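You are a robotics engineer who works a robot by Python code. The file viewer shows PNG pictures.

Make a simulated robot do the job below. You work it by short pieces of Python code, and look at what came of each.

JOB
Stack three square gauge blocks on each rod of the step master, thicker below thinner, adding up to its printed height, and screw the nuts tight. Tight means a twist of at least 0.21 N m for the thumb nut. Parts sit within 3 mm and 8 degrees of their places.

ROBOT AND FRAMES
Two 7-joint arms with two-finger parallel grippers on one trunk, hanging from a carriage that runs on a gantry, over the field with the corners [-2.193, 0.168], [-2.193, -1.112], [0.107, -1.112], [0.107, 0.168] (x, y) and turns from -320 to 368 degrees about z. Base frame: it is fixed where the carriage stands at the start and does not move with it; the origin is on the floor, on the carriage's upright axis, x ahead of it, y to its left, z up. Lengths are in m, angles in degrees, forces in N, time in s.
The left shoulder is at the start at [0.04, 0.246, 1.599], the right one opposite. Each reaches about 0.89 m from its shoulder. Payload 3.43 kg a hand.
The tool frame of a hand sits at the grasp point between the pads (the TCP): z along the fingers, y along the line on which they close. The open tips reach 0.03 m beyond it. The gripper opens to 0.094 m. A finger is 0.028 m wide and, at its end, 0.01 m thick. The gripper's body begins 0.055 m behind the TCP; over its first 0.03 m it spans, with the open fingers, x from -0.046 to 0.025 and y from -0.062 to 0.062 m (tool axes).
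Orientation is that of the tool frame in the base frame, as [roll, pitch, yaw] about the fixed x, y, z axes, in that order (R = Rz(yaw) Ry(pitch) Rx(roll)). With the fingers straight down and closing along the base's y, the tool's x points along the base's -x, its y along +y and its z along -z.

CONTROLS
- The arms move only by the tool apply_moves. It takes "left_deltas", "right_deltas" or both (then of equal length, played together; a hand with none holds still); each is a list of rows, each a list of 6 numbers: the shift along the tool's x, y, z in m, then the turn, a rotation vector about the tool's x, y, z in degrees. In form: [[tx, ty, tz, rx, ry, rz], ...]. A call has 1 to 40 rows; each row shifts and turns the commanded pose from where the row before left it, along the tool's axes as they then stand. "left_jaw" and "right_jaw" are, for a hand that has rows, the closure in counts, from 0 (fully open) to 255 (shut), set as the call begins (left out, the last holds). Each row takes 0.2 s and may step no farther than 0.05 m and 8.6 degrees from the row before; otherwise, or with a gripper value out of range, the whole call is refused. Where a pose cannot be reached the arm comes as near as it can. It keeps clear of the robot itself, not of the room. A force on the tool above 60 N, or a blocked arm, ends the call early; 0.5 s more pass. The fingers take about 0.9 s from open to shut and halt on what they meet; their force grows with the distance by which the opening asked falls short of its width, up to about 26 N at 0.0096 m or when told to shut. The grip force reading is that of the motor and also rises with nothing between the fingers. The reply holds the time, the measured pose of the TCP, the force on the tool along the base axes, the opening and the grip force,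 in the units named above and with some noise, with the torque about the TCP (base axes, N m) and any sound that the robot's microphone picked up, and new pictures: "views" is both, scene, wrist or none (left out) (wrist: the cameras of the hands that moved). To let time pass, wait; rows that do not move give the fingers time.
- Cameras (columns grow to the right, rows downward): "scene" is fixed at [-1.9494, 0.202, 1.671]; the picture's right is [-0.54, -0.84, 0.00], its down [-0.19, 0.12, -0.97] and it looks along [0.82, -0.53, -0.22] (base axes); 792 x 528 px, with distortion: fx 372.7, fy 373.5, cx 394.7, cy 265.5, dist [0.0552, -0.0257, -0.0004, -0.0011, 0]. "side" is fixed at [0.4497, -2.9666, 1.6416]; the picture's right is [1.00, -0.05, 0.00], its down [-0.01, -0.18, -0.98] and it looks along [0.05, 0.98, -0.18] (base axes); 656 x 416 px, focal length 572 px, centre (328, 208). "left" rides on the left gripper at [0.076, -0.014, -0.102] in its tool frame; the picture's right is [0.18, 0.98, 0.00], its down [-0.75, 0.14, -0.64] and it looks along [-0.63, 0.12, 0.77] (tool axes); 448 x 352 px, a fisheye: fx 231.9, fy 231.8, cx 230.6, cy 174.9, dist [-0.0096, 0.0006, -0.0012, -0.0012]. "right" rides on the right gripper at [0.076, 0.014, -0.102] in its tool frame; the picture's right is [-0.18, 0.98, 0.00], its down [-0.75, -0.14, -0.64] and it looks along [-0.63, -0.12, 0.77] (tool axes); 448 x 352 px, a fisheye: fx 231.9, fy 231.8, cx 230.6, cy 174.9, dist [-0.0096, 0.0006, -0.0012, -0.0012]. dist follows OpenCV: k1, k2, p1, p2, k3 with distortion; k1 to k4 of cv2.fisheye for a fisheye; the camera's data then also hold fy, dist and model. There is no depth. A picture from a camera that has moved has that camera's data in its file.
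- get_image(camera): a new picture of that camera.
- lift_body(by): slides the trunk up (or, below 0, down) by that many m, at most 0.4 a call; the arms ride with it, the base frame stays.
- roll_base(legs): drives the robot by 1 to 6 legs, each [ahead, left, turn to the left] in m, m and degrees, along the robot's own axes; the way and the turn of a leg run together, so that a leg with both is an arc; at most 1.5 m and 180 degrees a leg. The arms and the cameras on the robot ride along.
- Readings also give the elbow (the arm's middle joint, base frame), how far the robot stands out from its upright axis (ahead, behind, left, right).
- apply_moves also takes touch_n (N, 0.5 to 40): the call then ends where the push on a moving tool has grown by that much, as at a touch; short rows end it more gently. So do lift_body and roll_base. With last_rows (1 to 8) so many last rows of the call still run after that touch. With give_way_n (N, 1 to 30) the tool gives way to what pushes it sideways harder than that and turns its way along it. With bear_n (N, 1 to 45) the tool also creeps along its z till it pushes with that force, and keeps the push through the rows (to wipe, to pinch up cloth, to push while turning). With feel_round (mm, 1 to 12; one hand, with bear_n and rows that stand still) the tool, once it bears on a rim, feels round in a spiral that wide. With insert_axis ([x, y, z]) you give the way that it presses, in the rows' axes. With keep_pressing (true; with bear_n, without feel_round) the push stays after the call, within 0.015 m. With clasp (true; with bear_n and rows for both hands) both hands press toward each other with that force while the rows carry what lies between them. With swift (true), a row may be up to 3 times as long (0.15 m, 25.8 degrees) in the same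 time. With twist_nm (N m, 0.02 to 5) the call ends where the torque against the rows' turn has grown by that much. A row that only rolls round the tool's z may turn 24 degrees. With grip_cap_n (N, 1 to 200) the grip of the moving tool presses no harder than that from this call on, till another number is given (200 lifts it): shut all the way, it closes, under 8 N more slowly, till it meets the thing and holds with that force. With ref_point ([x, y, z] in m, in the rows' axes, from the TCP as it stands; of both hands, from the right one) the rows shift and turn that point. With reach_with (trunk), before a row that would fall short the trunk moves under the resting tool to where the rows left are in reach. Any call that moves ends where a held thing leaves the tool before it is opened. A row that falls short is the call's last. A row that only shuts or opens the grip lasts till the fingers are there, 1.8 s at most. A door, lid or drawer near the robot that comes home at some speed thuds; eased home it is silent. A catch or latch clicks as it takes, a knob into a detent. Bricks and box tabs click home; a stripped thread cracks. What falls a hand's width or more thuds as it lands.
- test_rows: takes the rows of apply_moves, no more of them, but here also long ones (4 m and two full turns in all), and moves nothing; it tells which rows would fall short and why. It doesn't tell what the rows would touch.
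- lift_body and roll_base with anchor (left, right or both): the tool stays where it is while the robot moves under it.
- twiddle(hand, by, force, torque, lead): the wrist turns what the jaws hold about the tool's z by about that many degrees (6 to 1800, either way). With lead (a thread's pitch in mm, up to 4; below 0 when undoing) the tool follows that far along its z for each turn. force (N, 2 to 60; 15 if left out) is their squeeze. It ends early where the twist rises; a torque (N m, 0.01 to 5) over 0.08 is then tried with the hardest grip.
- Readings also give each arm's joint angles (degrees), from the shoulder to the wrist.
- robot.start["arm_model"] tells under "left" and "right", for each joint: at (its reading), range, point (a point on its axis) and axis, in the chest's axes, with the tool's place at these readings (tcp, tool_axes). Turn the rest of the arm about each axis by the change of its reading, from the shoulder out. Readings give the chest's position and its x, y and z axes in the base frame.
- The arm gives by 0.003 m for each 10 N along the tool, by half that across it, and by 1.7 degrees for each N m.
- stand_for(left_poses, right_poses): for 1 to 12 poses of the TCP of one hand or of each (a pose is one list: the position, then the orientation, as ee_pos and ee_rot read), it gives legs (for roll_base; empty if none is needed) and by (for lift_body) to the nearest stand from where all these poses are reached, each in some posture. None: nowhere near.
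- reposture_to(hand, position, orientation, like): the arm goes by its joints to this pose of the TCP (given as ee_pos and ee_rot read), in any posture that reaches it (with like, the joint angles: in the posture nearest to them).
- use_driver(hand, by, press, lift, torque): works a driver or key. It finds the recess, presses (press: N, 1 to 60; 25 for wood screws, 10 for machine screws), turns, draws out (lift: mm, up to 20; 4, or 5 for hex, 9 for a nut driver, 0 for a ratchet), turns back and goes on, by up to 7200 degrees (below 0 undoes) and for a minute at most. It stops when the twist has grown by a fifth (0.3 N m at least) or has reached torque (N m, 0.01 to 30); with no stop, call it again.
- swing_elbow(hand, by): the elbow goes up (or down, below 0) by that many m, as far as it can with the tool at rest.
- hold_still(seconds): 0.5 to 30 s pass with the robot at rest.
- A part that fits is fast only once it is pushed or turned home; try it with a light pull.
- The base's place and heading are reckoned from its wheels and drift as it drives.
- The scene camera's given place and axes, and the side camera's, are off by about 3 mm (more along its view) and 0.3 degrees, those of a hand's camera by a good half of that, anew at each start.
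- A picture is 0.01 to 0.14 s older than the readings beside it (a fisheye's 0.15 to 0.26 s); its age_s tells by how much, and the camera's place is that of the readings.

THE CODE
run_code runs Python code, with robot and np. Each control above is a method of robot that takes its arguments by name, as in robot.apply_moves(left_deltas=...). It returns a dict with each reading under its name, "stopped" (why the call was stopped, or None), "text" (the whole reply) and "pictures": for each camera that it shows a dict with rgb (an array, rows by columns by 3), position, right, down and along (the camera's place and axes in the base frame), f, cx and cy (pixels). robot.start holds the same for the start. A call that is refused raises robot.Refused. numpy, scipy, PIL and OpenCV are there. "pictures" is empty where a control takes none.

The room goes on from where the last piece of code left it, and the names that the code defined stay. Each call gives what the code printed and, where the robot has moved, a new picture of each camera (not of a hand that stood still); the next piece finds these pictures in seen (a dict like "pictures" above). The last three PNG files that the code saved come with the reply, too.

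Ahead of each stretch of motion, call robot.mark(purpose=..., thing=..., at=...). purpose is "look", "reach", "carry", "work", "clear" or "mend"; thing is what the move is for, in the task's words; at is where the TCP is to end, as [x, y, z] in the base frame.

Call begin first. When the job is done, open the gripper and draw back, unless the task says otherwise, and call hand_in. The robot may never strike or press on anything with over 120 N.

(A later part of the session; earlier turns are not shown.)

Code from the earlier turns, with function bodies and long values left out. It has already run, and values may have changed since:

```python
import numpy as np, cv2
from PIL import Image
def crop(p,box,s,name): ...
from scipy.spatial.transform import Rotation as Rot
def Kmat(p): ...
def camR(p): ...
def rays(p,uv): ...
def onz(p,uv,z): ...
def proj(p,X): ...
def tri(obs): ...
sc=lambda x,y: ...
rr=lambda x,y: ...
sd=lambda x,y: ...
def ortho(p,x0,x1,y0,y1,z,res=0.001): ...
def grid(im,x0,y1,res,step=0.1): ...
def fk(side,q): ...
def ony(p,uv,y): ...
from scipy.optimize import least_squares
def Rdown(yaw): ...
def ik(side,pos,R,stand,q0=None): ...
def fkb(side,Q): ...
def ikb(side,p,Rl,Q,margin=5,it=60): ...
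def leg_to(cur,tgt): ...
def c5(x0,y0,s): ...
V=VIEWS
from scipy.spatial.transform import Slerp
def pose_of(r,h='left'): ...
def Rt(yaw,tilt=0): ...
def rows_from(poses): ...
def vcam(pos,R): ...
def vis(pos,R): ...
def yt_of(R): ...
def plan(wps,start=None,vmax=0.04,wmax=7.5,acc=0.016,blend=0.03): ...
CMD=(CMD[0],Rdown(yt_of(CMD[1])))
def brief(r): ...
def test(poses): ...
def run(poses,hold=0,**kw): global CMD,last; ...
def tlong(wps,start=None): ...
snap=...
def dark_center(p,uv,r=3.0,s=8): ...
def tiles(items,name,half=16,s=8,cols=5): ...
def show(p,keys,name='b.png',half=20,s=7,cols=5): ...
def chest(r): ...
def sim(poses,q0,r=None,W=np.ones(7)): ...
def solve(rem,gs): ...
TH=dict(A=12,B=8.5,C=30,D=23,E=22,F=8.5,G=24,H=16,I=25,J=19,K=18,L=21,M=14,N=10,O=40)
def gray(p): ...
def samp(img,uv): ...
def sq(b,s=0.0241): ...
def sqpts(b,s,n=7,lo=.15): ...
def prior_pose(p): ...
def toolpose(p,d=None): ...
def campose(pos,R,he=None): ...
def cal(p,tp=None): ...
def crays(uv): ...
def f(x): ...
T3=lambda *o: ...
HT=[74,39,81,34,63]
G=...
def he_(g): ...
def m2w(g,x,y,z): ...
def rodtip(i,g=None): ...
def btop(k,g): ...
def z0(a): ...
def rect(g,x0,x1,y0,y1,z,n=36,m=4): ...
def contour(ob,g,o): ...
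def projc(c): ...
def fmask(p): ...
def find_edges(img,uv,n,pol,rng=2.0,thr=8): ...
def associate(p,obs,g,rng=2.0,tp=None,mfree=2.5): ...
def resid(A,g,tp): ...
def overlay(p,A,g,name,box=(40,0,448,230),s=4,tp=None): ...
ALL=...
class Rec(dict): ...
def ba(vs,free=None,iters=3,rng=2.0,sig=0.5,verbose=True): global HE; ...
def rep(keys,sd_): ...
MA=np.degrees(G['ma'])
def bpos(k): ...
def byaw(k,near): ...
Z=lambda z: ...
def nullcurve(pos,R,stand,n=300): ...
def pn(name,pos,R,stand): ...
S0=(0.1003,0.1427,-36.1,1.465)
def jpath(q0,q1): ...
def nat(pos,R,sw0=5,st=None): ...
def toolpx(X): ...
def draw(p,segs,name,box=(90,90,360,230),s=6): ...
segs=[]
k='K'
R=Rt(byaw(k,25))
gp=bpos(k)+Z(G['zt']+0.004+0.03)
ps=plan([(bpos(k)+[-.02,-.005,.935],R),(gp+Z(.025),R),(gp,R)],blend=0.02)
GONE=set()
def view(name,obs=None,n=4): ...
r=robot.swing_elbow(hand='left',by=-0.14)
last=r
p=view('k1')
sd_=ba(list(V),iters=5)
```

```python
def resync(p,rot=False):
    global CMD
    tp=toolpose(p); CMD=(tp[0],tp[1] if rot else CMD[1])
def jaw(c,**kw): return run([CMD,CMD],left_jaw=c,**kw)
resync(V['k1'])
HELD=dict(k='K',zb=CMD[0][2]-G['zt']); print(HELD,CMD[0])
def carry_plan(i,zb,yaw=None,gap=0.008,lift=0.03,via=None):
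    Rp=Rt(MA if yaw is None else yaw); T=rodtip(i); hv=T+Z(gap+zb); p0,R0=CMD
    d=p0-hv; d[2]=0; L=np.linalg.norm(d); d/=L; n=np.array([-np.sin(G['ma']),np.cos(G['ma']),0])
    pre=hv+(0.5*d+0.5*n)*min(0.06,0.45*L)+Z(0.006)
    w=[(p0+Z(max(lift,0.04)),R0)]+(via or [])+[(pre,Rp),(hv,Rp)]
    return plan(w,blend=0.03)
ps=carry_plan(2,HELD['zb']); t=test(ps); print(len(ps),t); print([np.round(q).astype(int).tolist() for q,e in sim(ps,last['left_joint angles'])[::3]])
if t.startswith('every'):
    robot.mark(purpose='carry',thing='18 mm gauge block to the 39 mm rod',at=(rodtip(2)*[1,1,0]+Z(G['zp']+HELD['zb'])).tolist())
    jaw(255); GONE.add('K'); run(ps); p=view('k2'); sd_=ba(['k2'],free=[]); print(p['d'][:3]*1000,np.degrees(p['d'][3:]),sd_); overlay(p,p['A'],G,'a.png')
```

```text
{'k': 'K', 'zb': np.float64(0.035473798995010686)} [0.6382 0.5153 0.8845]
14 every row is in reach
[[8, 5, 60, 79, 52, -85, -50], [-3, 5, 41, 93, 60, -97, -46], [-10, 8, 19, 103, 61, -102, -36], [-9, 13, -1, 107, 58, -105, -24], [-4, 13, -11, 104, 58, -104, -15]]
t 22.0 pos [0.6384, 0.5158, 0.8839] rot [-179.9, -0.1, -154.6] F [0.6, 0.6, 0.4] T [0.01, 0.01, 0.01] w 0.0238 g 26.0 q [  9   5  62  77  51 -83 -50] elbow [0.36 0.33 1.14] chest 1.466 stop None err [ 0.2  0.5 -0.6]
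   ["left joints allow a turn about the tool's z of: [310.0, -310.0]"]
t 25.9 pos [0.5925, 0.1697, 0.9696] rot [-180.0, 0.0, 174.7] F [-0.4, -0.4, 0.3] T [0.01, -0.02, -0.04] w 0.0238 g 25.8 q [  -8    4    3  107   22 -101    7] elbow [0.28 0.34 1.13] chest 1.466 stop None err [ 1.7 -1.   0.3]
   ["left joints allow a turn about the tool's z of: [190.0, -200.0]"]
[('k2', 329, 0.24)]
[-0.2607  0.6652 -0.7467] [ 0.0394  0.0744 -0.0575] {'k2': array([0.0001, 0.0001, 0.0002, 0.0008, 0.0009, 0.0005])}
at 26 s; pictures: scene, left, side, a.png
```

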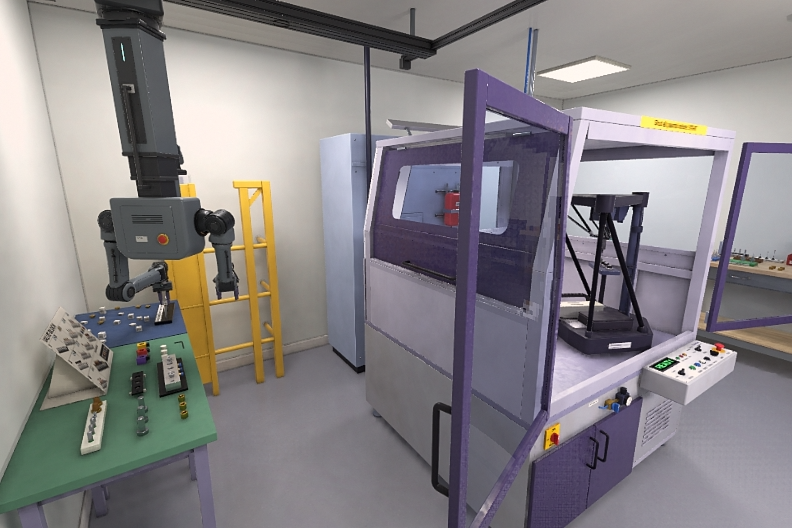

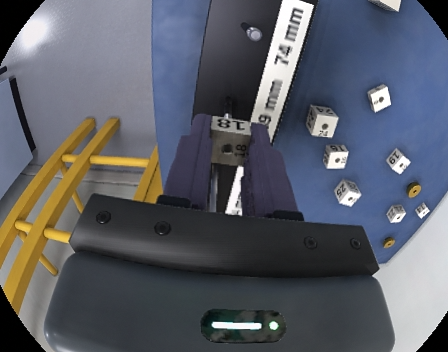

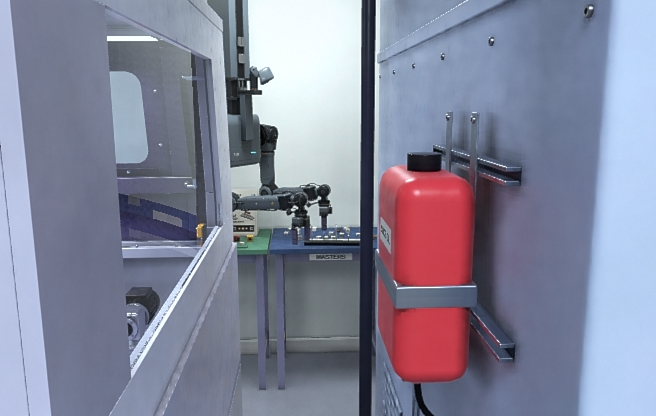

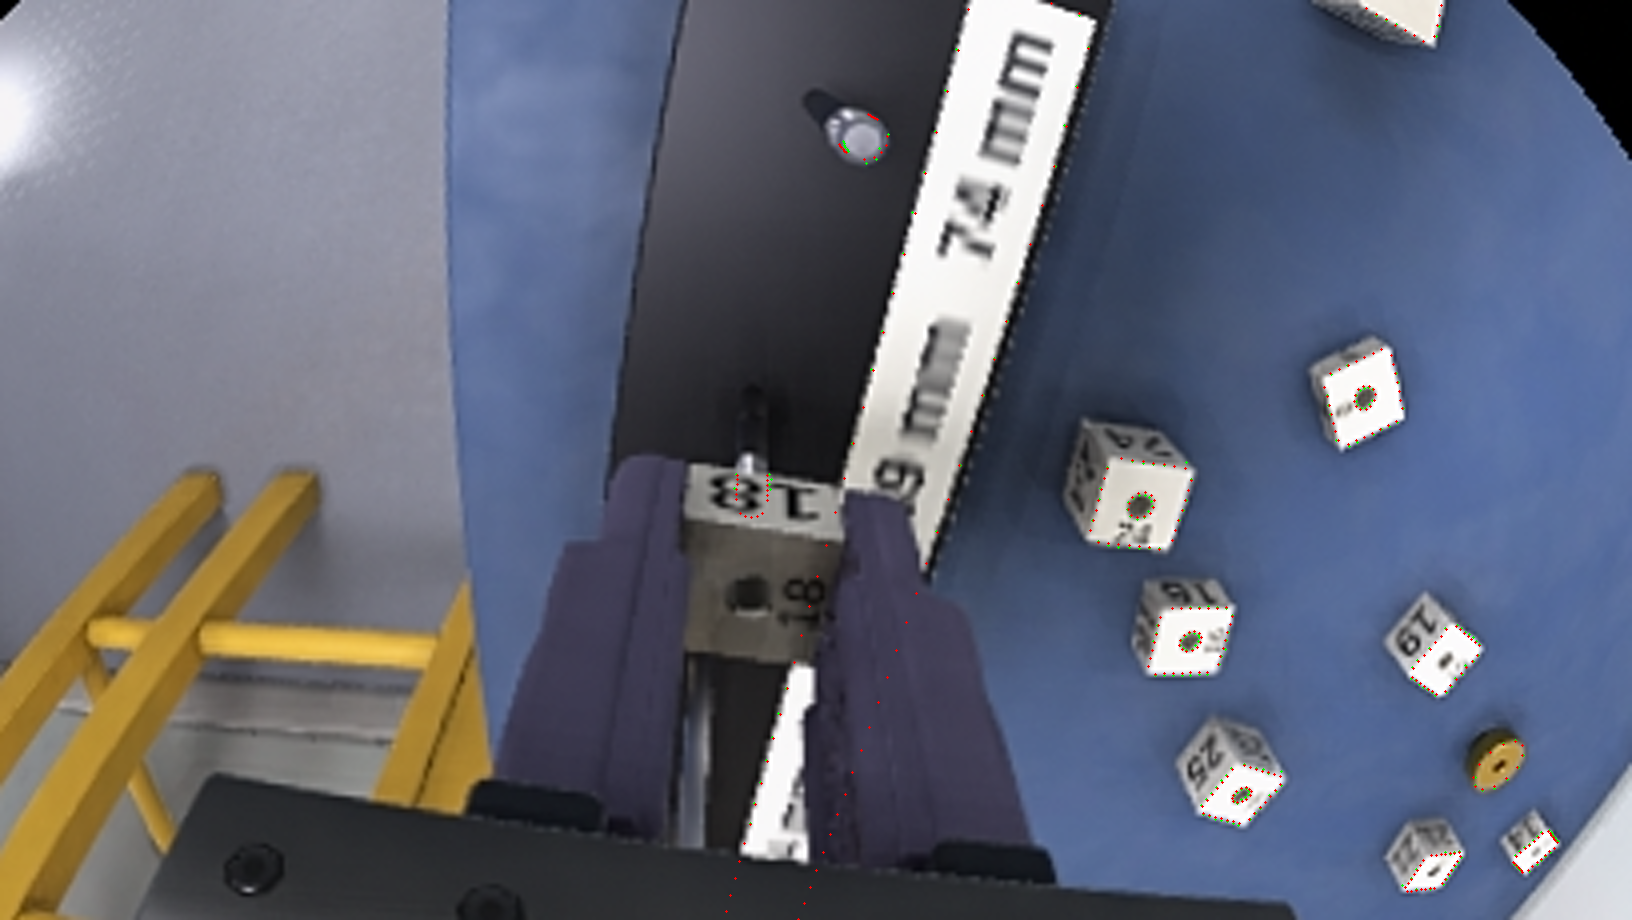

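```python
def mask_held(p,zb,h,r=0.0135):
    p.pop('free',None); fr=fmask(p); m=(fr<=0).astype(np.uint8)
    B=np.array([[x,y,z] for x in(-r,r) for y in(-r,r) for z in(zb+.0005,zb-h-.0005)])
    cv2.fillConvexPoly(m,cv2.convexHull(toolpx(B).round().astype(np.int32)),1)
    p['free']=cv2.distanceTransform(np.pad(1-m,1),cv2.DIST_L2,3)[1:-1,1:-1]
def held_pts(x,h):
    s=G['s']/2; t=np.linspace(-.7,.7,9)*s; u=np.linspace(.2,.8,4)*h; o=np.ones(9); L=[]
    L.append((np.c_[s*o,t,0*o],[0,0,1],[0,1,0],0))       # front bottom edge
    L.append((np.c_[s*o,t,-h*o],[0,0,-1],[0,1,0],0))     # front top edge
    L.append((np.c_[-s*o,t,-h*o],[-1,0,0],[0,1,0],0))    # far top edge
    for sg in(1,-1):
        L.append((np.c_[np.full(4,s),np.full(4,sg*s),-u],[0,sg,0],[0,0,1],1))
    X=np.vstack([l[0] for l in L]); N=np.vstack([np.tile(l[1],(len(l[0]),1)) for l in L]).astype(float); T=np.vstack([np.tile(l[2],(len(l[0]),1)) for l in L]).astype(float); pol=np.concatenate([[l[3]]*len(l[0]) for l in L])
    a=np.arange(16)*np.pi/8; C=z0(np.c_[np.cos(a),np.sin(a)])
    X=np.vstack([X,C*0.0034-[0,0,h]]); N=np.vstack([N,C]); T=np.vstack([T,np.cross(C,[0,0,1])]); pol=np.r_[pol,[-1]*16]
    R=Rot.from_rotvec([0,x[3],x[4]]).as_matrix()
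    return X@R.T+x[:3],N@R.T,T@R.T,pol
def fit_held(p,zb,h,x0=(0,0),name=None,szb=0.0004):
    x=np.array([x0[0],x0[1],zb,0,0.]); xp=x.copy(); sg=np.array([.001,.001,szb,.005,.005]); img=np.sqrt(gray(p)/255)*255
    for it in range(4):
        X,N,T,pol=held_pts(x,h); uv=toolpx(X); tg=toolpx(X+1e-4*T)-uv; n=np.c_[-tg[:,1],tg[:,0]]; n/=np.linalg.norm(n,axis=1)[:,None]; n*=np.sign(((toolpx(X+1e-4*N)-uv)*n).sum(1))[:,None]
        off=np.zeros(len(X)); ok=np.zeros(len(X),bool)
        for q in(0,1,-1):
            i=pol==q; off[i],ok[i]=find_edges(gray(p),uv[i],n[i],q,2.0 if it<2 else 1.2,4)
        m=uv+off[:,None]*n
        s=least_squares(lambda x:np.r_[((toolpx(held_pts(x,h)[0])-m)*n).sum(1)[ok]/0.4,(x-xp)/sg],x,x_scale=1e-3,loss='soft_l1'); x=s.x
    r=((toolpx(held_pts(x,h)[0])-m)*n).sum(1)
    print('held',np.round(x[:3]*1000,2),np.round(np.degrees(x[3:]),2),'n',ok.sum(),'res',[round(float(np.median(r[a:b][ok[a:b]])),2) if ok[a:b].any() else None for a,b in((0,9),(9,18),(18,27),(27,31),(31,35),(35,51))])
    if name:
        box=np.array((190,85,275,185)); S=9; im=cv2.resize(p['rgb'][box[1]:box[3],box[0]:box[2]],None,fx=S,fy=S,interpolation=cv2.INTER_CUBIC); im=(255*(im/255.)**.7).astype(np.uint8)
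        F=lambda q:tuple(np.round((q-box[:2]+.5)*S-.5).astype(int).tolist())
        for q in m[ok]: cv2.circle(im,F(q),2,(0,255,0),-1)
        for q in toolpx(held_pts(x,h)[0]): cv2.circle(im,F(q),2,(255,0,0),-1)
        Image.fromarray(im).save(name)
    return x
p=V['k2']; mask_held(p,HELD['zb'],0.018); p['obs']=[o for o in p['obs'] if o not in(('rod',2),('rod',3))]
sd_=ba(list(V),iters=4); KEYS=['zt','s','rh','rr','bb','mx','my','ma','pp','zp','te','hF','hB']+['he%d'%i for i in range(6)]; rep(KEYS,sd_)
tp=toolpose(V['k1']); print('from pick',tp[1].T@(bpos('K')+Z(G['zt'])-tp[0])*1000)
HELD['zb']=tp[0][2]-G['zt']
hx=fit_held(p,HELD['zb'],0.018,name='a.png'); tp=toolpose(p); B=tp[0]+tp[1]@hx[:3]; print('tip-bottom',(rodtip(2)-B)*1000,'tilt',np.degrees(tp[1][:2,2]))
```

```text
[('v0', 473, 0.22), ('v1', 308, 0.19), ('v2', 408, 0.19), ('v3', 295, 0.21), ('v4', 196, 0.16), ('k0', 163, 0.2), ('k1', 164, 0.24), ('k2', 323, 0.16)]
{'zt': (849.0, 1.32), 's': (23.88, 0.08), 'rh': (3.61, 0.08), 'rr': (2.71, 0.05), 'bb': (0.18, 27.81), 'mx': (658.56, 0.38), 'my': (163.76, 0.38), 'ma': (-5.66, 1.19), 'pp': (68.07, 0.1), 'zp': (871.47, 1.33), 'te': (15.28, 0.32), 'hF': (8.86, 0.22), 'hB': (7.78, 0.67), 'he0': (0.26, 0.32), 'he1': (1.75, 0.31), 'he2': (1.35, 1.31), 'he3': (-0.15, 0.85), 'he4': (0.25, 1.01), 'he5': (-0.02, 1.04)}
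from pick [-0.4304  0.0491 35.503 ]
held [-0.67  0.2  35.55] [-0.    0.08] n 48 res [0.02, -0.05, -0.09, -0.33, 0.25, 0.08]
tip-bottom [-1.877   0.0591 -7.7604] tilt [-0.0363  0.0089]
at 26 s; pictures: a.png
```

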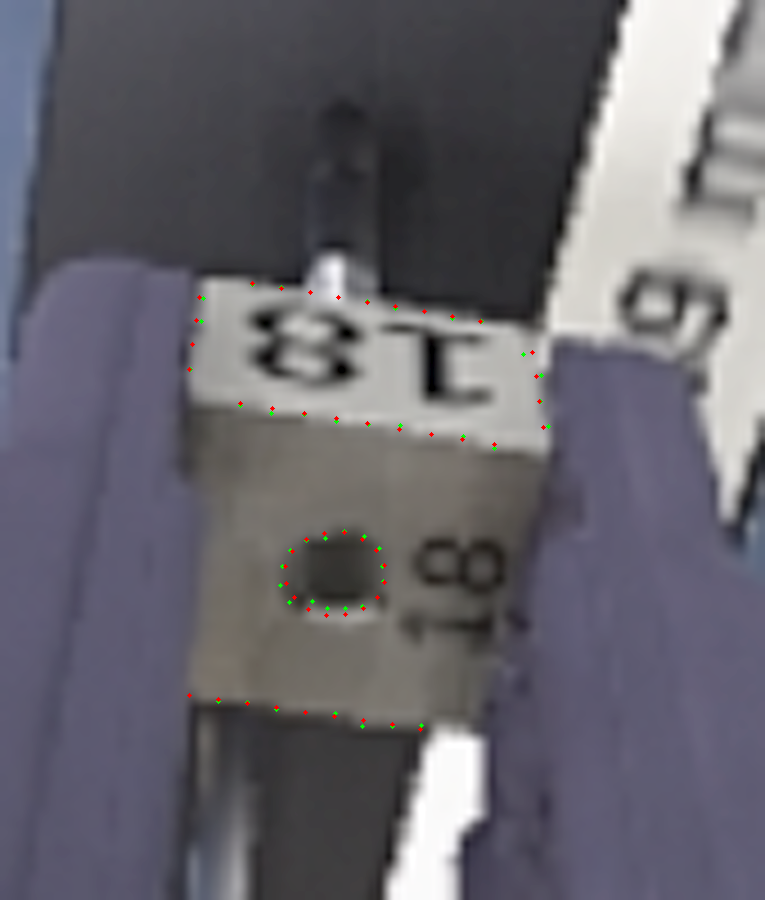

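```python
def insert_plan(i,B,seat,over=0.0007):
    d=rodtip(i)-B; p0,R=CMD; gap=-d[2]; tot=B[2]-seat+over; zs=[max(gap-0.005,0.001),max(gap-0.002,0.0015)]
    while zs[-1]<min(gap+0.003,tot-0.003): zs.append(zs[-1]+0.0017)
    rem=tot-0.003-zs[-1]
    if rem>0:
        n=int(np.ceil(rem/0.005)); z_=zs[-1]; zs+=[z_+rem*(j+1)/n for j in range(n)]
    zs=[z for z in zs if z<tot-0.002]+[tot-0.0017,tot-0.0008,tot]
    return [CMD]+[(p0+[d[0],d[1],-z],R) for z in zs]
resync(p); ps=insert_plan(2,B,G['zp']); print(len(ps),ps[-1][0])
r=run(ps,hold=0,touch_n=3)
p=view('k3'); crop(p,(150,60,320,220),6,'a.png')
```

```text
19 [0.5902 0.1703 0.9063]
t 29.9 pos [0.5905, 0.1703, 0.9067] rot [-180.0, 0.1, 174.7] F [1.1, -0.1, 0.7] T [-0.01, -0.04, 0.02] w 0.0238 g 26.0 q [ -7  -1   6  98  21 -90   4] elbow [0.27 0.32 1.12] chest 1.466 stop None err [ 0.3 -0.   0.4]
   ["left joints allow a turn about the tool's z of: [260.0, -220.0]"]
at 30 s; pictures: scene, left, side, a.png
```

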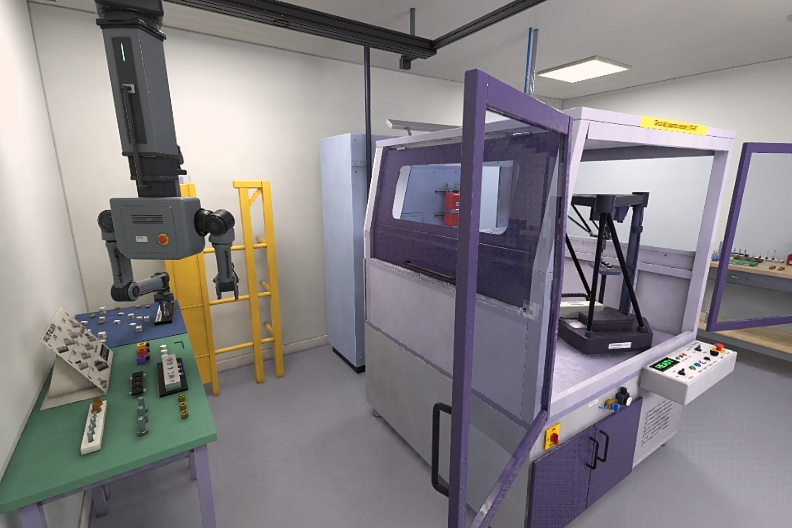

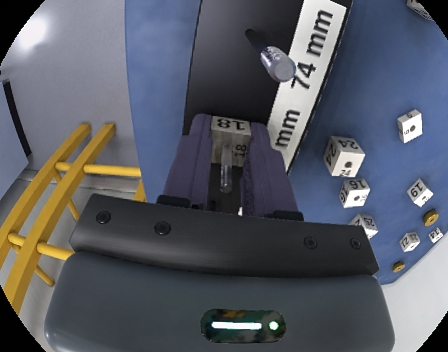

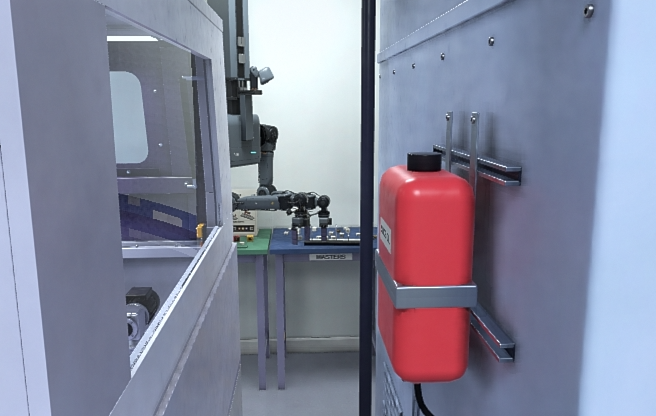

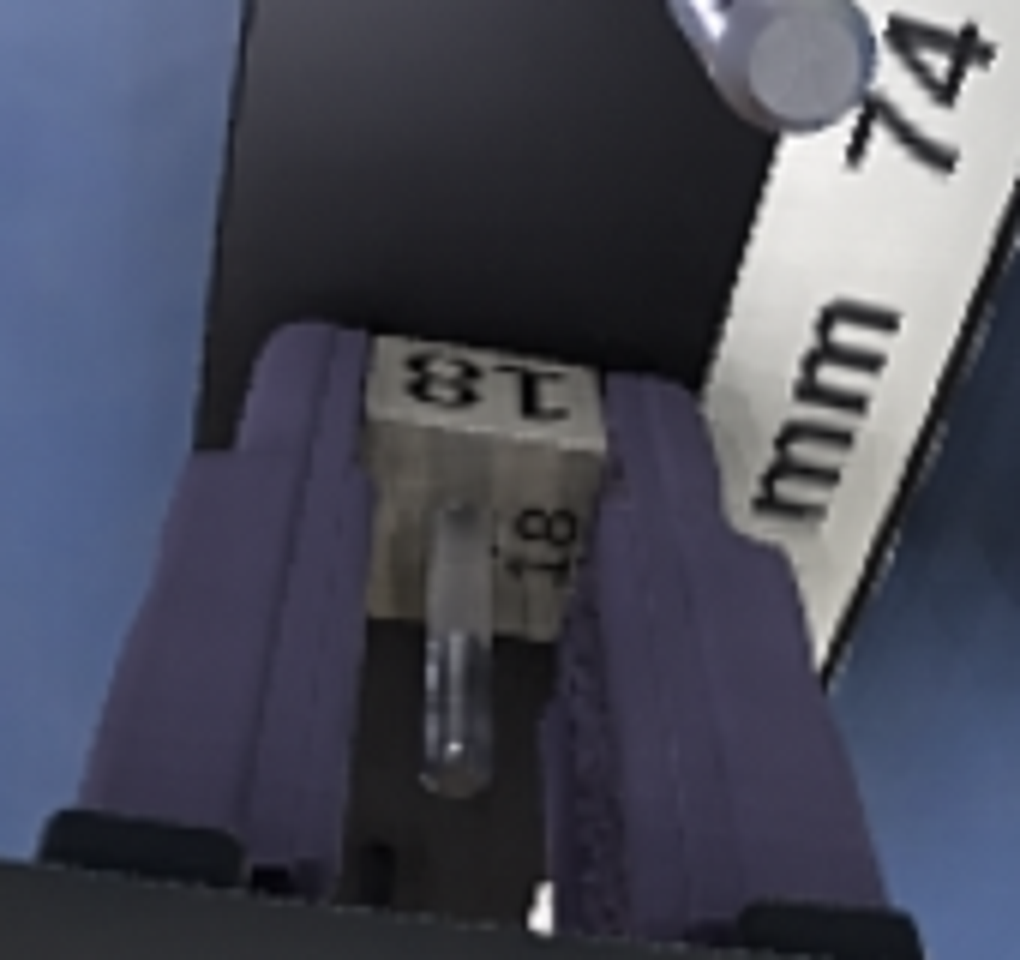

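```python
mask_held(p,HELD['zb'],0.018); p['obs']=[o for o in p['obs'] if o not in(('rod',2),('rod',3))]
sd_=ba(['k3'],free=[]); print(toolpose(p)[0],toolpose(p)[0][2]-hx[2],G['zp'])
r=run([CMD]+[(CMD[0]-Z(0.0006*j),CMD[1]) for j in range(1,5)],hold=2,touch_n=2.5)
p=view('k4'); mask_held(p,HELD['zb'],0.018); p['obs']=[o for o in p['obs'] if o not in(('rod',2),('rod',3))]
sd_=ba(['k4'],free=[]); print(toolpose(p)[0],toolpose(p)[0][2]-hx[2]); fit_held(p,hx[2],0.018,hx[:2])
```

```text
[('k3', 267, 0.24)]
[0.5905 0.1705 0.9073] 0.8717987241099627 0.8714742729473273
t 31.0 pos [0.5904, 0.1716, 0.9069] rot [-180.0, 0.0, 174.7] F [-0.3, 0.1, 0.0] T [-0.01, 0.02, -0.01] w 0.0238 g 26.4 q [ -7  -1   6  98  21 -90   4] elbow [0.27 0.33 1.12] chest 1.466 stop stopped in row 3 (left hand): the force on the tool changed by as much as was asked; the commanded pose now lies on the row's line, as far along as the tool got err [0.2 1.3 3. ]
   ["left joints allow a turn about the tool's z of: [260.0, -220.0]", "stopped in row 3 (left hand): the force on the tool changed by as much as was asked; the commanded pose now lies on the row's line, as far along as the tool got"]
[('k4', 267, 0.21)]
[0.5903 0.1708 0.9062] 0.8706095166019747
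held [-0.66  0.43 35.48] [ 0.14 -0.03] n 39 res [-0.12, -0.23, -0.03, -0.07, 0.0, -0.11]
at 31 s; pictures: scene, side
```

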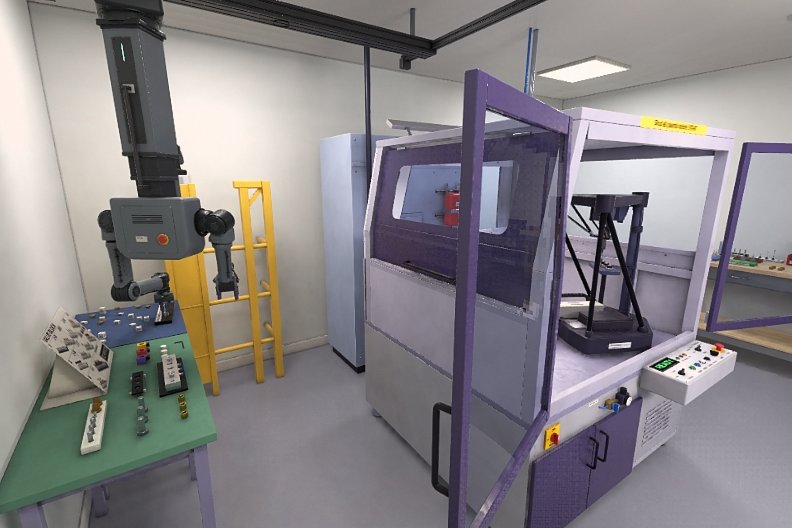

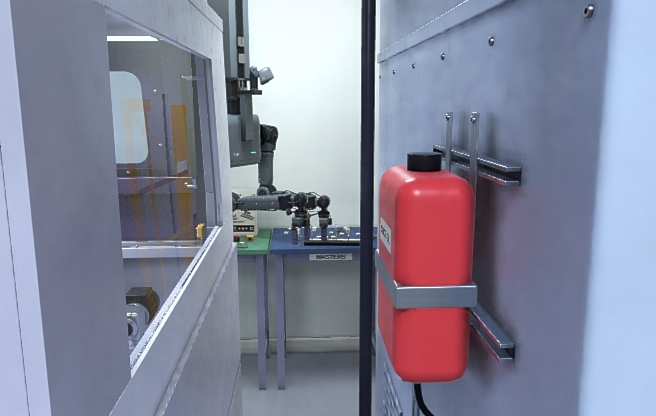

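```python
STACK={i:[] for i in range(1,6)}; NUTON=set()
NU4={'n4':(0.905,0.275),'n5':(0.935,0.325)}
def seat(i): return G['zp']-0.0005+sum(STACK[i])/1000
def boxpts(x0,x1,y0,y1,z0_,z1,d=0.005):
    g=np.stack(np.meshgrid(*[np.linspace(a,b,max(2,int(abs(b-a)/d)+1)) for a,b in((x0,x1),(y0,y1),(z0_,z1))]),-1).reshape(-1,3); return g
def grip_pts(w,held=None):
    L=[boxpts(-.046,.025,-.049,.049,-.11,-.055,.008),boxpts(.06,.095,-.03,.005,-.125,-.09,.008),boxpts(-.04,.04,-.04,.04,-.23,-.11,.04)*[1,.8,1]]
    for s in(1,-1): L+=[boxpts(-.014,.014,s*w/2,s*(w/2+.01),0,.03,.004),boxpts(-.015,.015,s*w/2,s*(w/2+.017),-.055,0,.006)]
    if held: L.append(boxpts(-.0125,.0125,-.012,.012,held[0]-held[1],held[0],.004))
    return np.vstack(L)
def sd_box(X,c,a,hx,hy,zt):
    d=X[:,:2]-c[:2]; u=np.abs(d@[np.cos(a),np.sin(a)])-hx; v=np.abs(d@[-np.sin(a),np.cos(a)])-hy; q=np.c_[u,v,X[:,2]-zt]
    return np.linalg.norm(np.maximum(q,0),axis=1)+np.minimum(q.max(1),0)
def sd_cyl(X,c,r,zt):
    q=np.c_[np.linalg.norm(X[:,:2]-c[:2],axis=1)-r,X[:,2]-zt]; return np.linalg.norm(np.maximum(q,0),axis=1)+np.minimum(q.max(1),0)
def clearance(ps,w,held=None,skip=(),first=0):
    Gp=grip_pts(w,held); X=[]
    for (p0,R0),(p1,R1) in zip(ps[first:-1],ps[first+1:]):
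        for t in(.33,.67,1): X.append(Gp@((1-t)*R0+t*R1).T+(1-t)*p0+t*p1)
    X=np.vstack(X); out={'wall':0.634-X[:,1].max()}; X=X[X[:,2]<1.0]
    for k in TH:
        if k not in GONE: out[k]=sd_box(X,bpos(k),G[k+'a'],.012,.012,btop(k,G)).min()
    for k in('n1','n2','n3','n4','n5'):
        if k not in GONE: out[k]=sd_cyl(X,bpos(k) if k+'x' in G else np.array(NU4[k]),.014,G['zt']+.014).min()
    for i in range(1,6):
        T=rodtip(i); out['r%d'%i]=sd_cyl(X,T,.003,T[2]).min()
        if STACK[i]: out['s%d'%i]=sd_box(X,T,G['ma'],.012,.012,seat(i)).min()
        if i in NUTON: out['nut%d'%i]=sd_cyl(X,T,.014,seat(i)+.014).min()
    out['plate']=sd_box(X,m2w(G,0.,0.011,0.),G['ma'],.18,.043,G['zp']).min()
    return {k:round(float(v)*1000,1) for k,v in sorted(out.items(),key=lambda kv:kv[1]) if v<0.015 and k not in skip}
def grasp_pose(k,near,tipgap=None):
    h=btop(k,G)-G['zt']; tg=tipgap if tipgap is not None else max(0.0018,min(0.004,h-0.008),h-0.016)
    return bpos(k)+Z(G['zt']+tg+0.03),Rt(byaw(k,near))
NRM=lambda:np.array([-np.sin(G['ma']),np.cos(G['ma']),0])
def reach_plan(i,gp,R,ztop,via=None,out=0.045):
    p0,R0=CMD; up=p0.copy(); up[2]=rodtip(i)[2]+0.03+0.012; d=gp-up; d[2]=0; d/=np.linalg.norm(d)
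    w=[(up,R0),(up+(0.7*NRM()+0.3*d)*out,R0)]+(via or [])+[(np.r_[gp[:2],max(ztop+0.03+0.022,gp[2]+.03)],R),(gp,R)]
    return plan(w,blend=0.022)
def check(ps,w,held=None,skip=(),first=0):
    t=test(ps); o=sim(ps,last['left_joint angles']); Q=np.array([q for q,e in o])
    print(len(ps),t,'| clear',clearance(ps,w,held,skip,first),'| qmin',np.round(Q.min(0)).astype(int),'qmax',np.round(Q.max(0)).astype(int)); return t.startswith('every')
resync(V['k4']); STACK[2].append(18)
gp,R=grasp_pose('H',0); ps=reach_plan(2,gp,R,btop('H',G)); ok=check(ps,0.042)
```

```text
10 every row is in reach | clear {'plate': 7.8, 'H': 8.7, 's2': 8.7, 'r2': 9.4} | qmin [  -9   -2    4   88   21 -100   -8] qmax [ -1   3  31 108  22 -86   5]
at 31 s; pictures: scene, side
```

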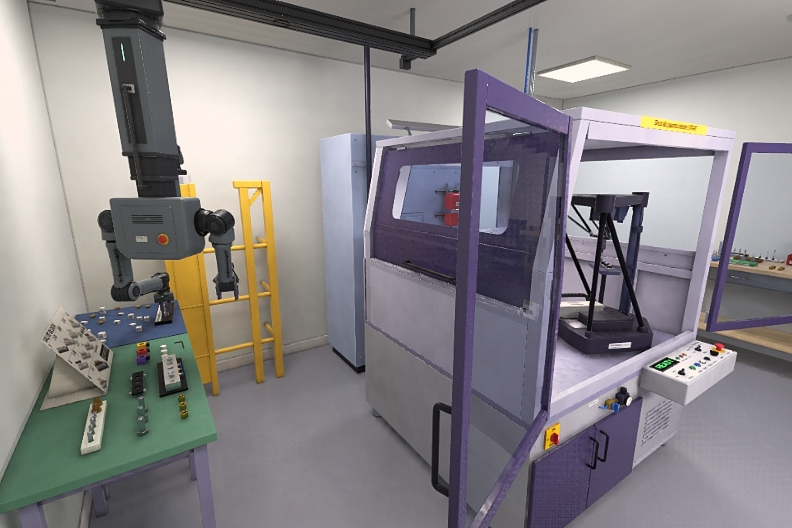

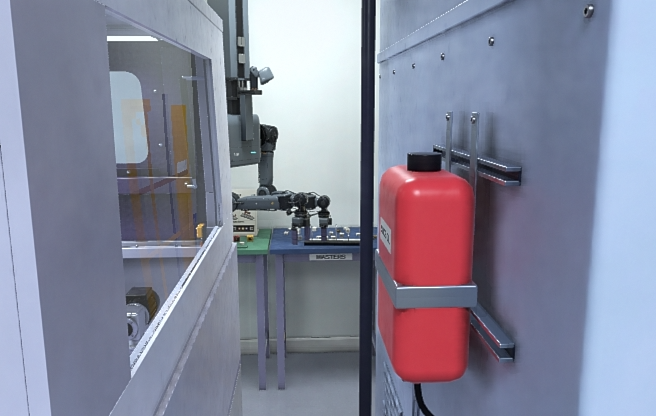

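```python
def plan(wps,start=None,vmax=0.04,wmax=7.5,acc=0.013,blend=0.03,vend=0.004):
    if start is None: start=CMD
    W=[start]+[(np.array(p,float),R) for p,R in wps]
    L=[max(np.linalg.norm(b[0]-a[0]),np.degrees(Rot.from_matrix(a[1].T@b[1]).magnitude())/wmax*vmax,1e-5) for a,b in zip(W[:-1],W[1:])]
    S=np.r_[0,np.cumsum(L)]; Pp=np.array([w[0] for w in W]); sl=Slerp(S,Rot.from_matrix([w[1] for w in W]))
    def lin(s): return np.array([np.interp(s,S,Pp[:,k]) for k in range(3)])
    def at(s):
        for i in range(1,len(S)-1):
            b=min(blend,0.5*L[i-1],0.5*L[i])
            if abs(s-S[i])<b:
                t=(s-S[i]+b)/(2*b); return (1-t)**2*lin(S[i]-b)+2*t*(1-t)*Pp[i]+t*t*lin(S[i]+b)
        return lin(s)
    s=np.linspace(0,S[-1],400); ds=s[1]; X=np.array([at(v) for v in s]); k=np.linalg.norm(np.gradient(np.gradient(X,ds,axis=0),ds,axis=0),axis=1)
    v=np.minimum(vmax,np.sqrt(acc*1.2/np.maximum(k,1e-6))); v[0]=0.003; v[-1]=min(v[-1],vend*.5)
    for i in range(1,400): v[i]=min(v[i],np.sqrt(v[i-1]**2+2*acc*ds))
    for i in range(398,-1,-1): v[i]=min(v[i],np.sqrt(v[i+1]**2+2*acc*.8*ds))
    t=np.r_[0,np.cumsum(2*ds/(v[1:]+v[:-1]))]; n=int(np.ceil(t[-1])); ss=np.minimum(np.interp(np.arange(1,n+1)/n*t[-1],t,s),S[-1])
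    return [start]+[(at(u),sl(u).as_matrix()) for u in ss]
_clear0=clearance
def lagged(ps,tau=0.17):
    p=ps[0][0].copy(); R=ps[0][1].copy(); out=[ps[0]]
    for (p0,R0),(p1,R1) in zip(ps+[ps[-1]]*2,ps[1:]+[ps[-1]]*3):
        for j in range(1,5):
            t=j/4; a=1-np.exp(-0.05/tau); p=p+a*((1-t)*p0+t*p1-p); R=R+a*((1-t)*R0+t*R1-R)
        out.append((p.copy(),R.copy()))
    return out
def clearance(ps,w,held=None,skip=(),first=0):
    a=_clear0(ps,w,held,skip,first); b=_clear0(lagged(ps),w,held,skip,first)
    return {k:min(a.get(k,99),b.get(k,99)) for k in {**a,**b}}
def reach_plan(i,gp,R,ztop,via=None,out=0.05):
    p0,R0=CMD; up=p0.copy(); up[2]=rodtip(i)[2]+0.03+0.018; d=gp-up; d[2]=0; d/=np.linalg.norm(d)
    w=[(up,R0),(up+(0.7*NRM()+0.3*d)*out,R0)]+(via or [])+[(np.r_[gp[:2],max(ztop+0.03+0.028,gp[2]+.035)],R),(gp,R)]
    return plan(w,blend=0.022)
ps=reach_plan(2,gp,R,btop('H',G)); ok=check(ps,0.042)
def go_pick(k,ps,c=140,what=None):
    robot.mark(purpose='clear',thing=what or 'gauge block on its rod',at=CMD[0].tolist()); jaw(c)
    robot.mark(purpose='reach',thing=('%d mm gauge block'%TH[k]) if k in TH else 'thumb nut',at=ps[-1][0].tolist()); run(ps)
    p=view(k+'_pick'); s=ba([k+'_pick'],free=[]); tp=toolpose(p); print('d',p['d'][:3]*1000,'in tool',tp[1].T@(bpos(k)+Z(G['zt'])-tp[0])*1000); overlay(p,p['A'],G,'a.png',s=3); return p
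TH['F']=9; TH['B']=8; G.pop('hF'); G.pop('hB')
if ok: p=go_pick('H',ps)
```

```text
13 every row is in reach | clear {'plate': 6.2, 's2': 8.7, 'H': 7.8, 'r2': 11.3} | qmin [  -9   -2    4   88   21 -101   -8] qmax [ -1   3  31 109  23 -86   6]
t 31.8 pos [0.5898, 0.1715, 0.9065] rot [-180.0, 0.0, 174.7] F [1.1, -0.1, 0.1] T [0.0, 0.02, -0.01] w 0.0426 g 0.0 q [ -7  -1   6  98  21 -90   4] elbow [0.26 0.32 1.13] chest 1.466 stop None err [-0.5  0.7  0.3]
   ["left joints allow a turn about the tool's z of: [260.0, -220.0]"]
t 34.7 pos [0.6513, 0.306, 0.883] rot [180.0, -0.1, -171.8] F [-0.1, -0.6, -0.1] T [-0.03, 0.0, -0.01] w 0.0426 g 0.0 q [ -1  -2  31  88  20 -86  -7] elbow [0.3  0.31 1.12] chest 1.466 stop None err [-0.4  1.  -0. ]
   ["left joints allow a turn about the tool's z of: [300.0, -310.0]"]
[('H_pick', 214, 0.3)]
d [ 0.1668 -0.7548  0.5193] in tool [-0.4205 -0.1872 34.0291]
at 35 s; pictures: scene, left, side, a.png
```

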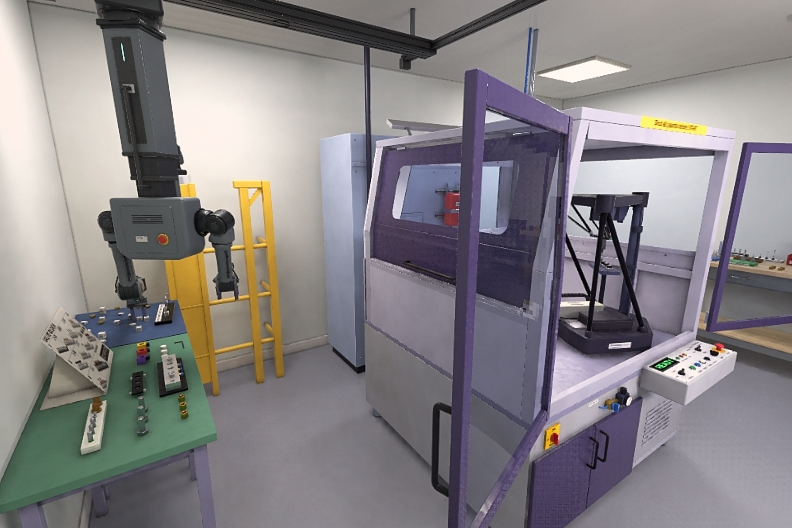

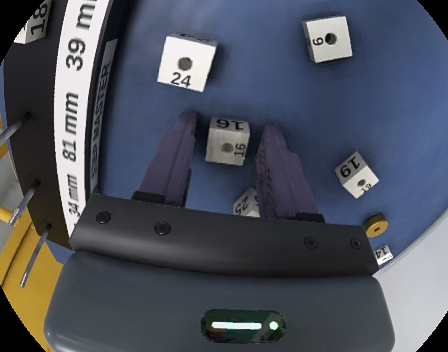

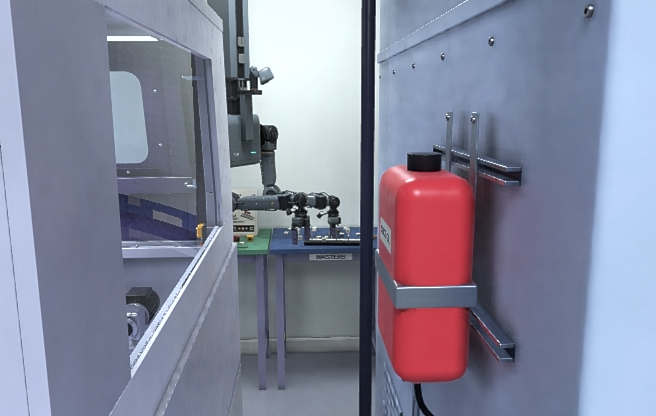

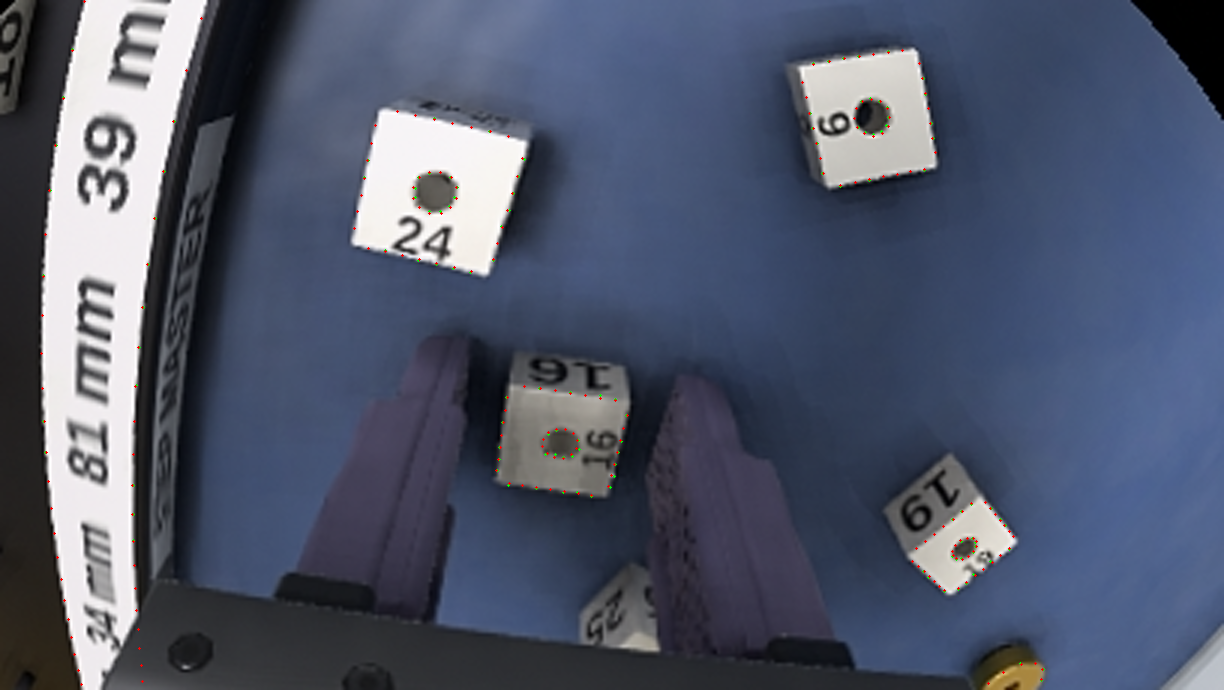

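```python
def go_carry(k,i,yaw=None,via=None,lift=0.04,full=False,dry=False):
    global HELD
    p=V[k+'_pick']; resync(p); tp=toolpose(p); b=tp[1].T@(bpos(k)+Z(G['zt'])-tp[0]); h=TH[k]/1000
    HELD=dict(k=k,zb=b[2],x=b[0],h=h,i=i)
    ps=carry_plan(i,b[2],yaw,via=via,lift=lift); ok=check(ps,0.024,(b[2],h),skip=(k,))
    if not ok or dry: return
    robot.mark(purpose='reach',thing='%d mm gauge block'%TH[k],at=CMD[0].tolist()); jaw(255); GONE.add(k)
    robot.mark(purpose='carry',thing='%d mm gauge block to the %d mm rod'%(TH[k],HT[i-1]),at=np.r_[rodtip(i)[:2],seat(i)+b[2]].tolist())
    run(ps); return measure(k+'_hov',full)
def measure(name,full=False):
    i=HELD['i']; p=view(name); mask_held(p,HELD['zb'],HELD['h']); p['obs']=[o for o in p['obs'] if not(o[0]=='rod' and o[1]>=i)]
    s=ba(list(V)) if full else ba([name],free=[])
    hx=fit_held(p,HELD['zb'],HELD['h'],(HELD['x'],0.0002),name='b.png'); tp=toolpose(p); B=tp[0]+tp[1]@hx[:3]; HELD['B']=B; HELD['hx']=hx
    print('d',p['d'][:3]*1000,'sd',s[name][:3]*1000,'tip-bottom',(rodtip(i)-B)*1000,'tilt',np.degrees(tp[1][:2,2]),'yaw',yt_of(tp[1])); overlay(p,p['A'],G,'a.png',s=3); resync(p); return p
def carry_plan(i,zb,yaw=None,gap=0.008,lift=0.04,via=None):
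    Rp=Rt(np.degrees(G['ma']) if yaw is None else yaw); T=rodtip(i); hv=T+Z(gap+zb); p0,R0=CMD
    d=p0-hv; d[2]=0; L=np.linalg.norm(d); d/=L
    pre=hv+(0.4*d+0.6*NRM())*min(0.06,0.45*L)+Z(0.008)
    return plan([(p0+Z(lift),R0)]+(via or [])+[(pre,Rp),(hv,Rp)],blend=0.028)
p=go_carry('H',4,full=True); rep(KEYS[:11]+KEYS[13:],{})
```

```text
11 every row is in reach | clear {'r4': 8.0} | qmin [ -2  -2  11  81  18 -98  -7] qmax [ 14   6  31  95  22 -88  -1]
t 35.8 pos [0.6515, 0.3057, 0.8829] rot [180.0, -0.2, -171.6] F [0.5, 0.9, 0.0] T [-0.01, 0.02, -0.02] w 0.0235 g 26.2 q [ -1  -2  31  88  20 -86  -7] elbow [0.3  0.31 1.13] chest 1.466 stop None err [ 0.1  0.6 -0.1]
   ["left joints allow a turn about the tool's z of: [300.0, -310.0]"]
t 38.3 pos [0.7265, 0.1574, 0.9621] rot [-179.8, 0.2, 174.4] F [-0.2, 0.2, -0.5] T [0.05, 0.01, 0.02] w 0.0235 g 26.5 q [ 14   5  12  81  19 -96   0] elbow [0.39 0.28 1.15] chest 1.466 stop None err [ 0.2  0.4 -0.7]
   ["left joints allow a turn about the tool's z of: [250.0, -230.0]"]
[('v0', 472, 0.21), ('v1', 309, 0.19), ('v2', 408, 0.19), ('v3', 295, 0.21), ('v4', 196, 0.16), ('k0', 163, 0.2), ('k1', 165, 0.24), ('k2', 323, 0.16), ('k3', 269, 0.19), ('k4', 272, 0.18), ('H_pick', 219, 0.21), ('H_hov', 176, 0.19)]
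held [-0.91  0.22 34.01] [0.26 0.04] n 50 res [-0.19, -0.19, -0.09, 0.01, 0.12, -0.14]
d [-0.1875 -0.1892  0.0202] sd [0.2395 0.2369 0.3392] tip-bottom [-0.8297  0.0449 -7.9039] tilt [ 0.1648 -0.1646] yaw -5.527584115525883
{'zt': (848.84, 0.0), 's': (23.85, 0.0), 'rh': (3.64, 0.0), 'rr': (2.79, 0.0), 'bb': (0.19, 0.0), 'mx': (658.75, 0.0), 'my': (163.8, 0.0), 'ma': (-5.63, 0.0), 'pp': (68.11, 0.0), 'zp': (871.31, 0.0), 'te': (14.99, 0.0), 'he0': (0.16, 0.0), 'he1': (1.77, 0.0), 'he2': (1.43, 0.0), 'he3': (-0.14, 0.0), 'he4': (0.21, 0.0), 'he5': (0.0, 0.0)}
at 38 s; pictures: scene, left, side, b.png, a.png
```

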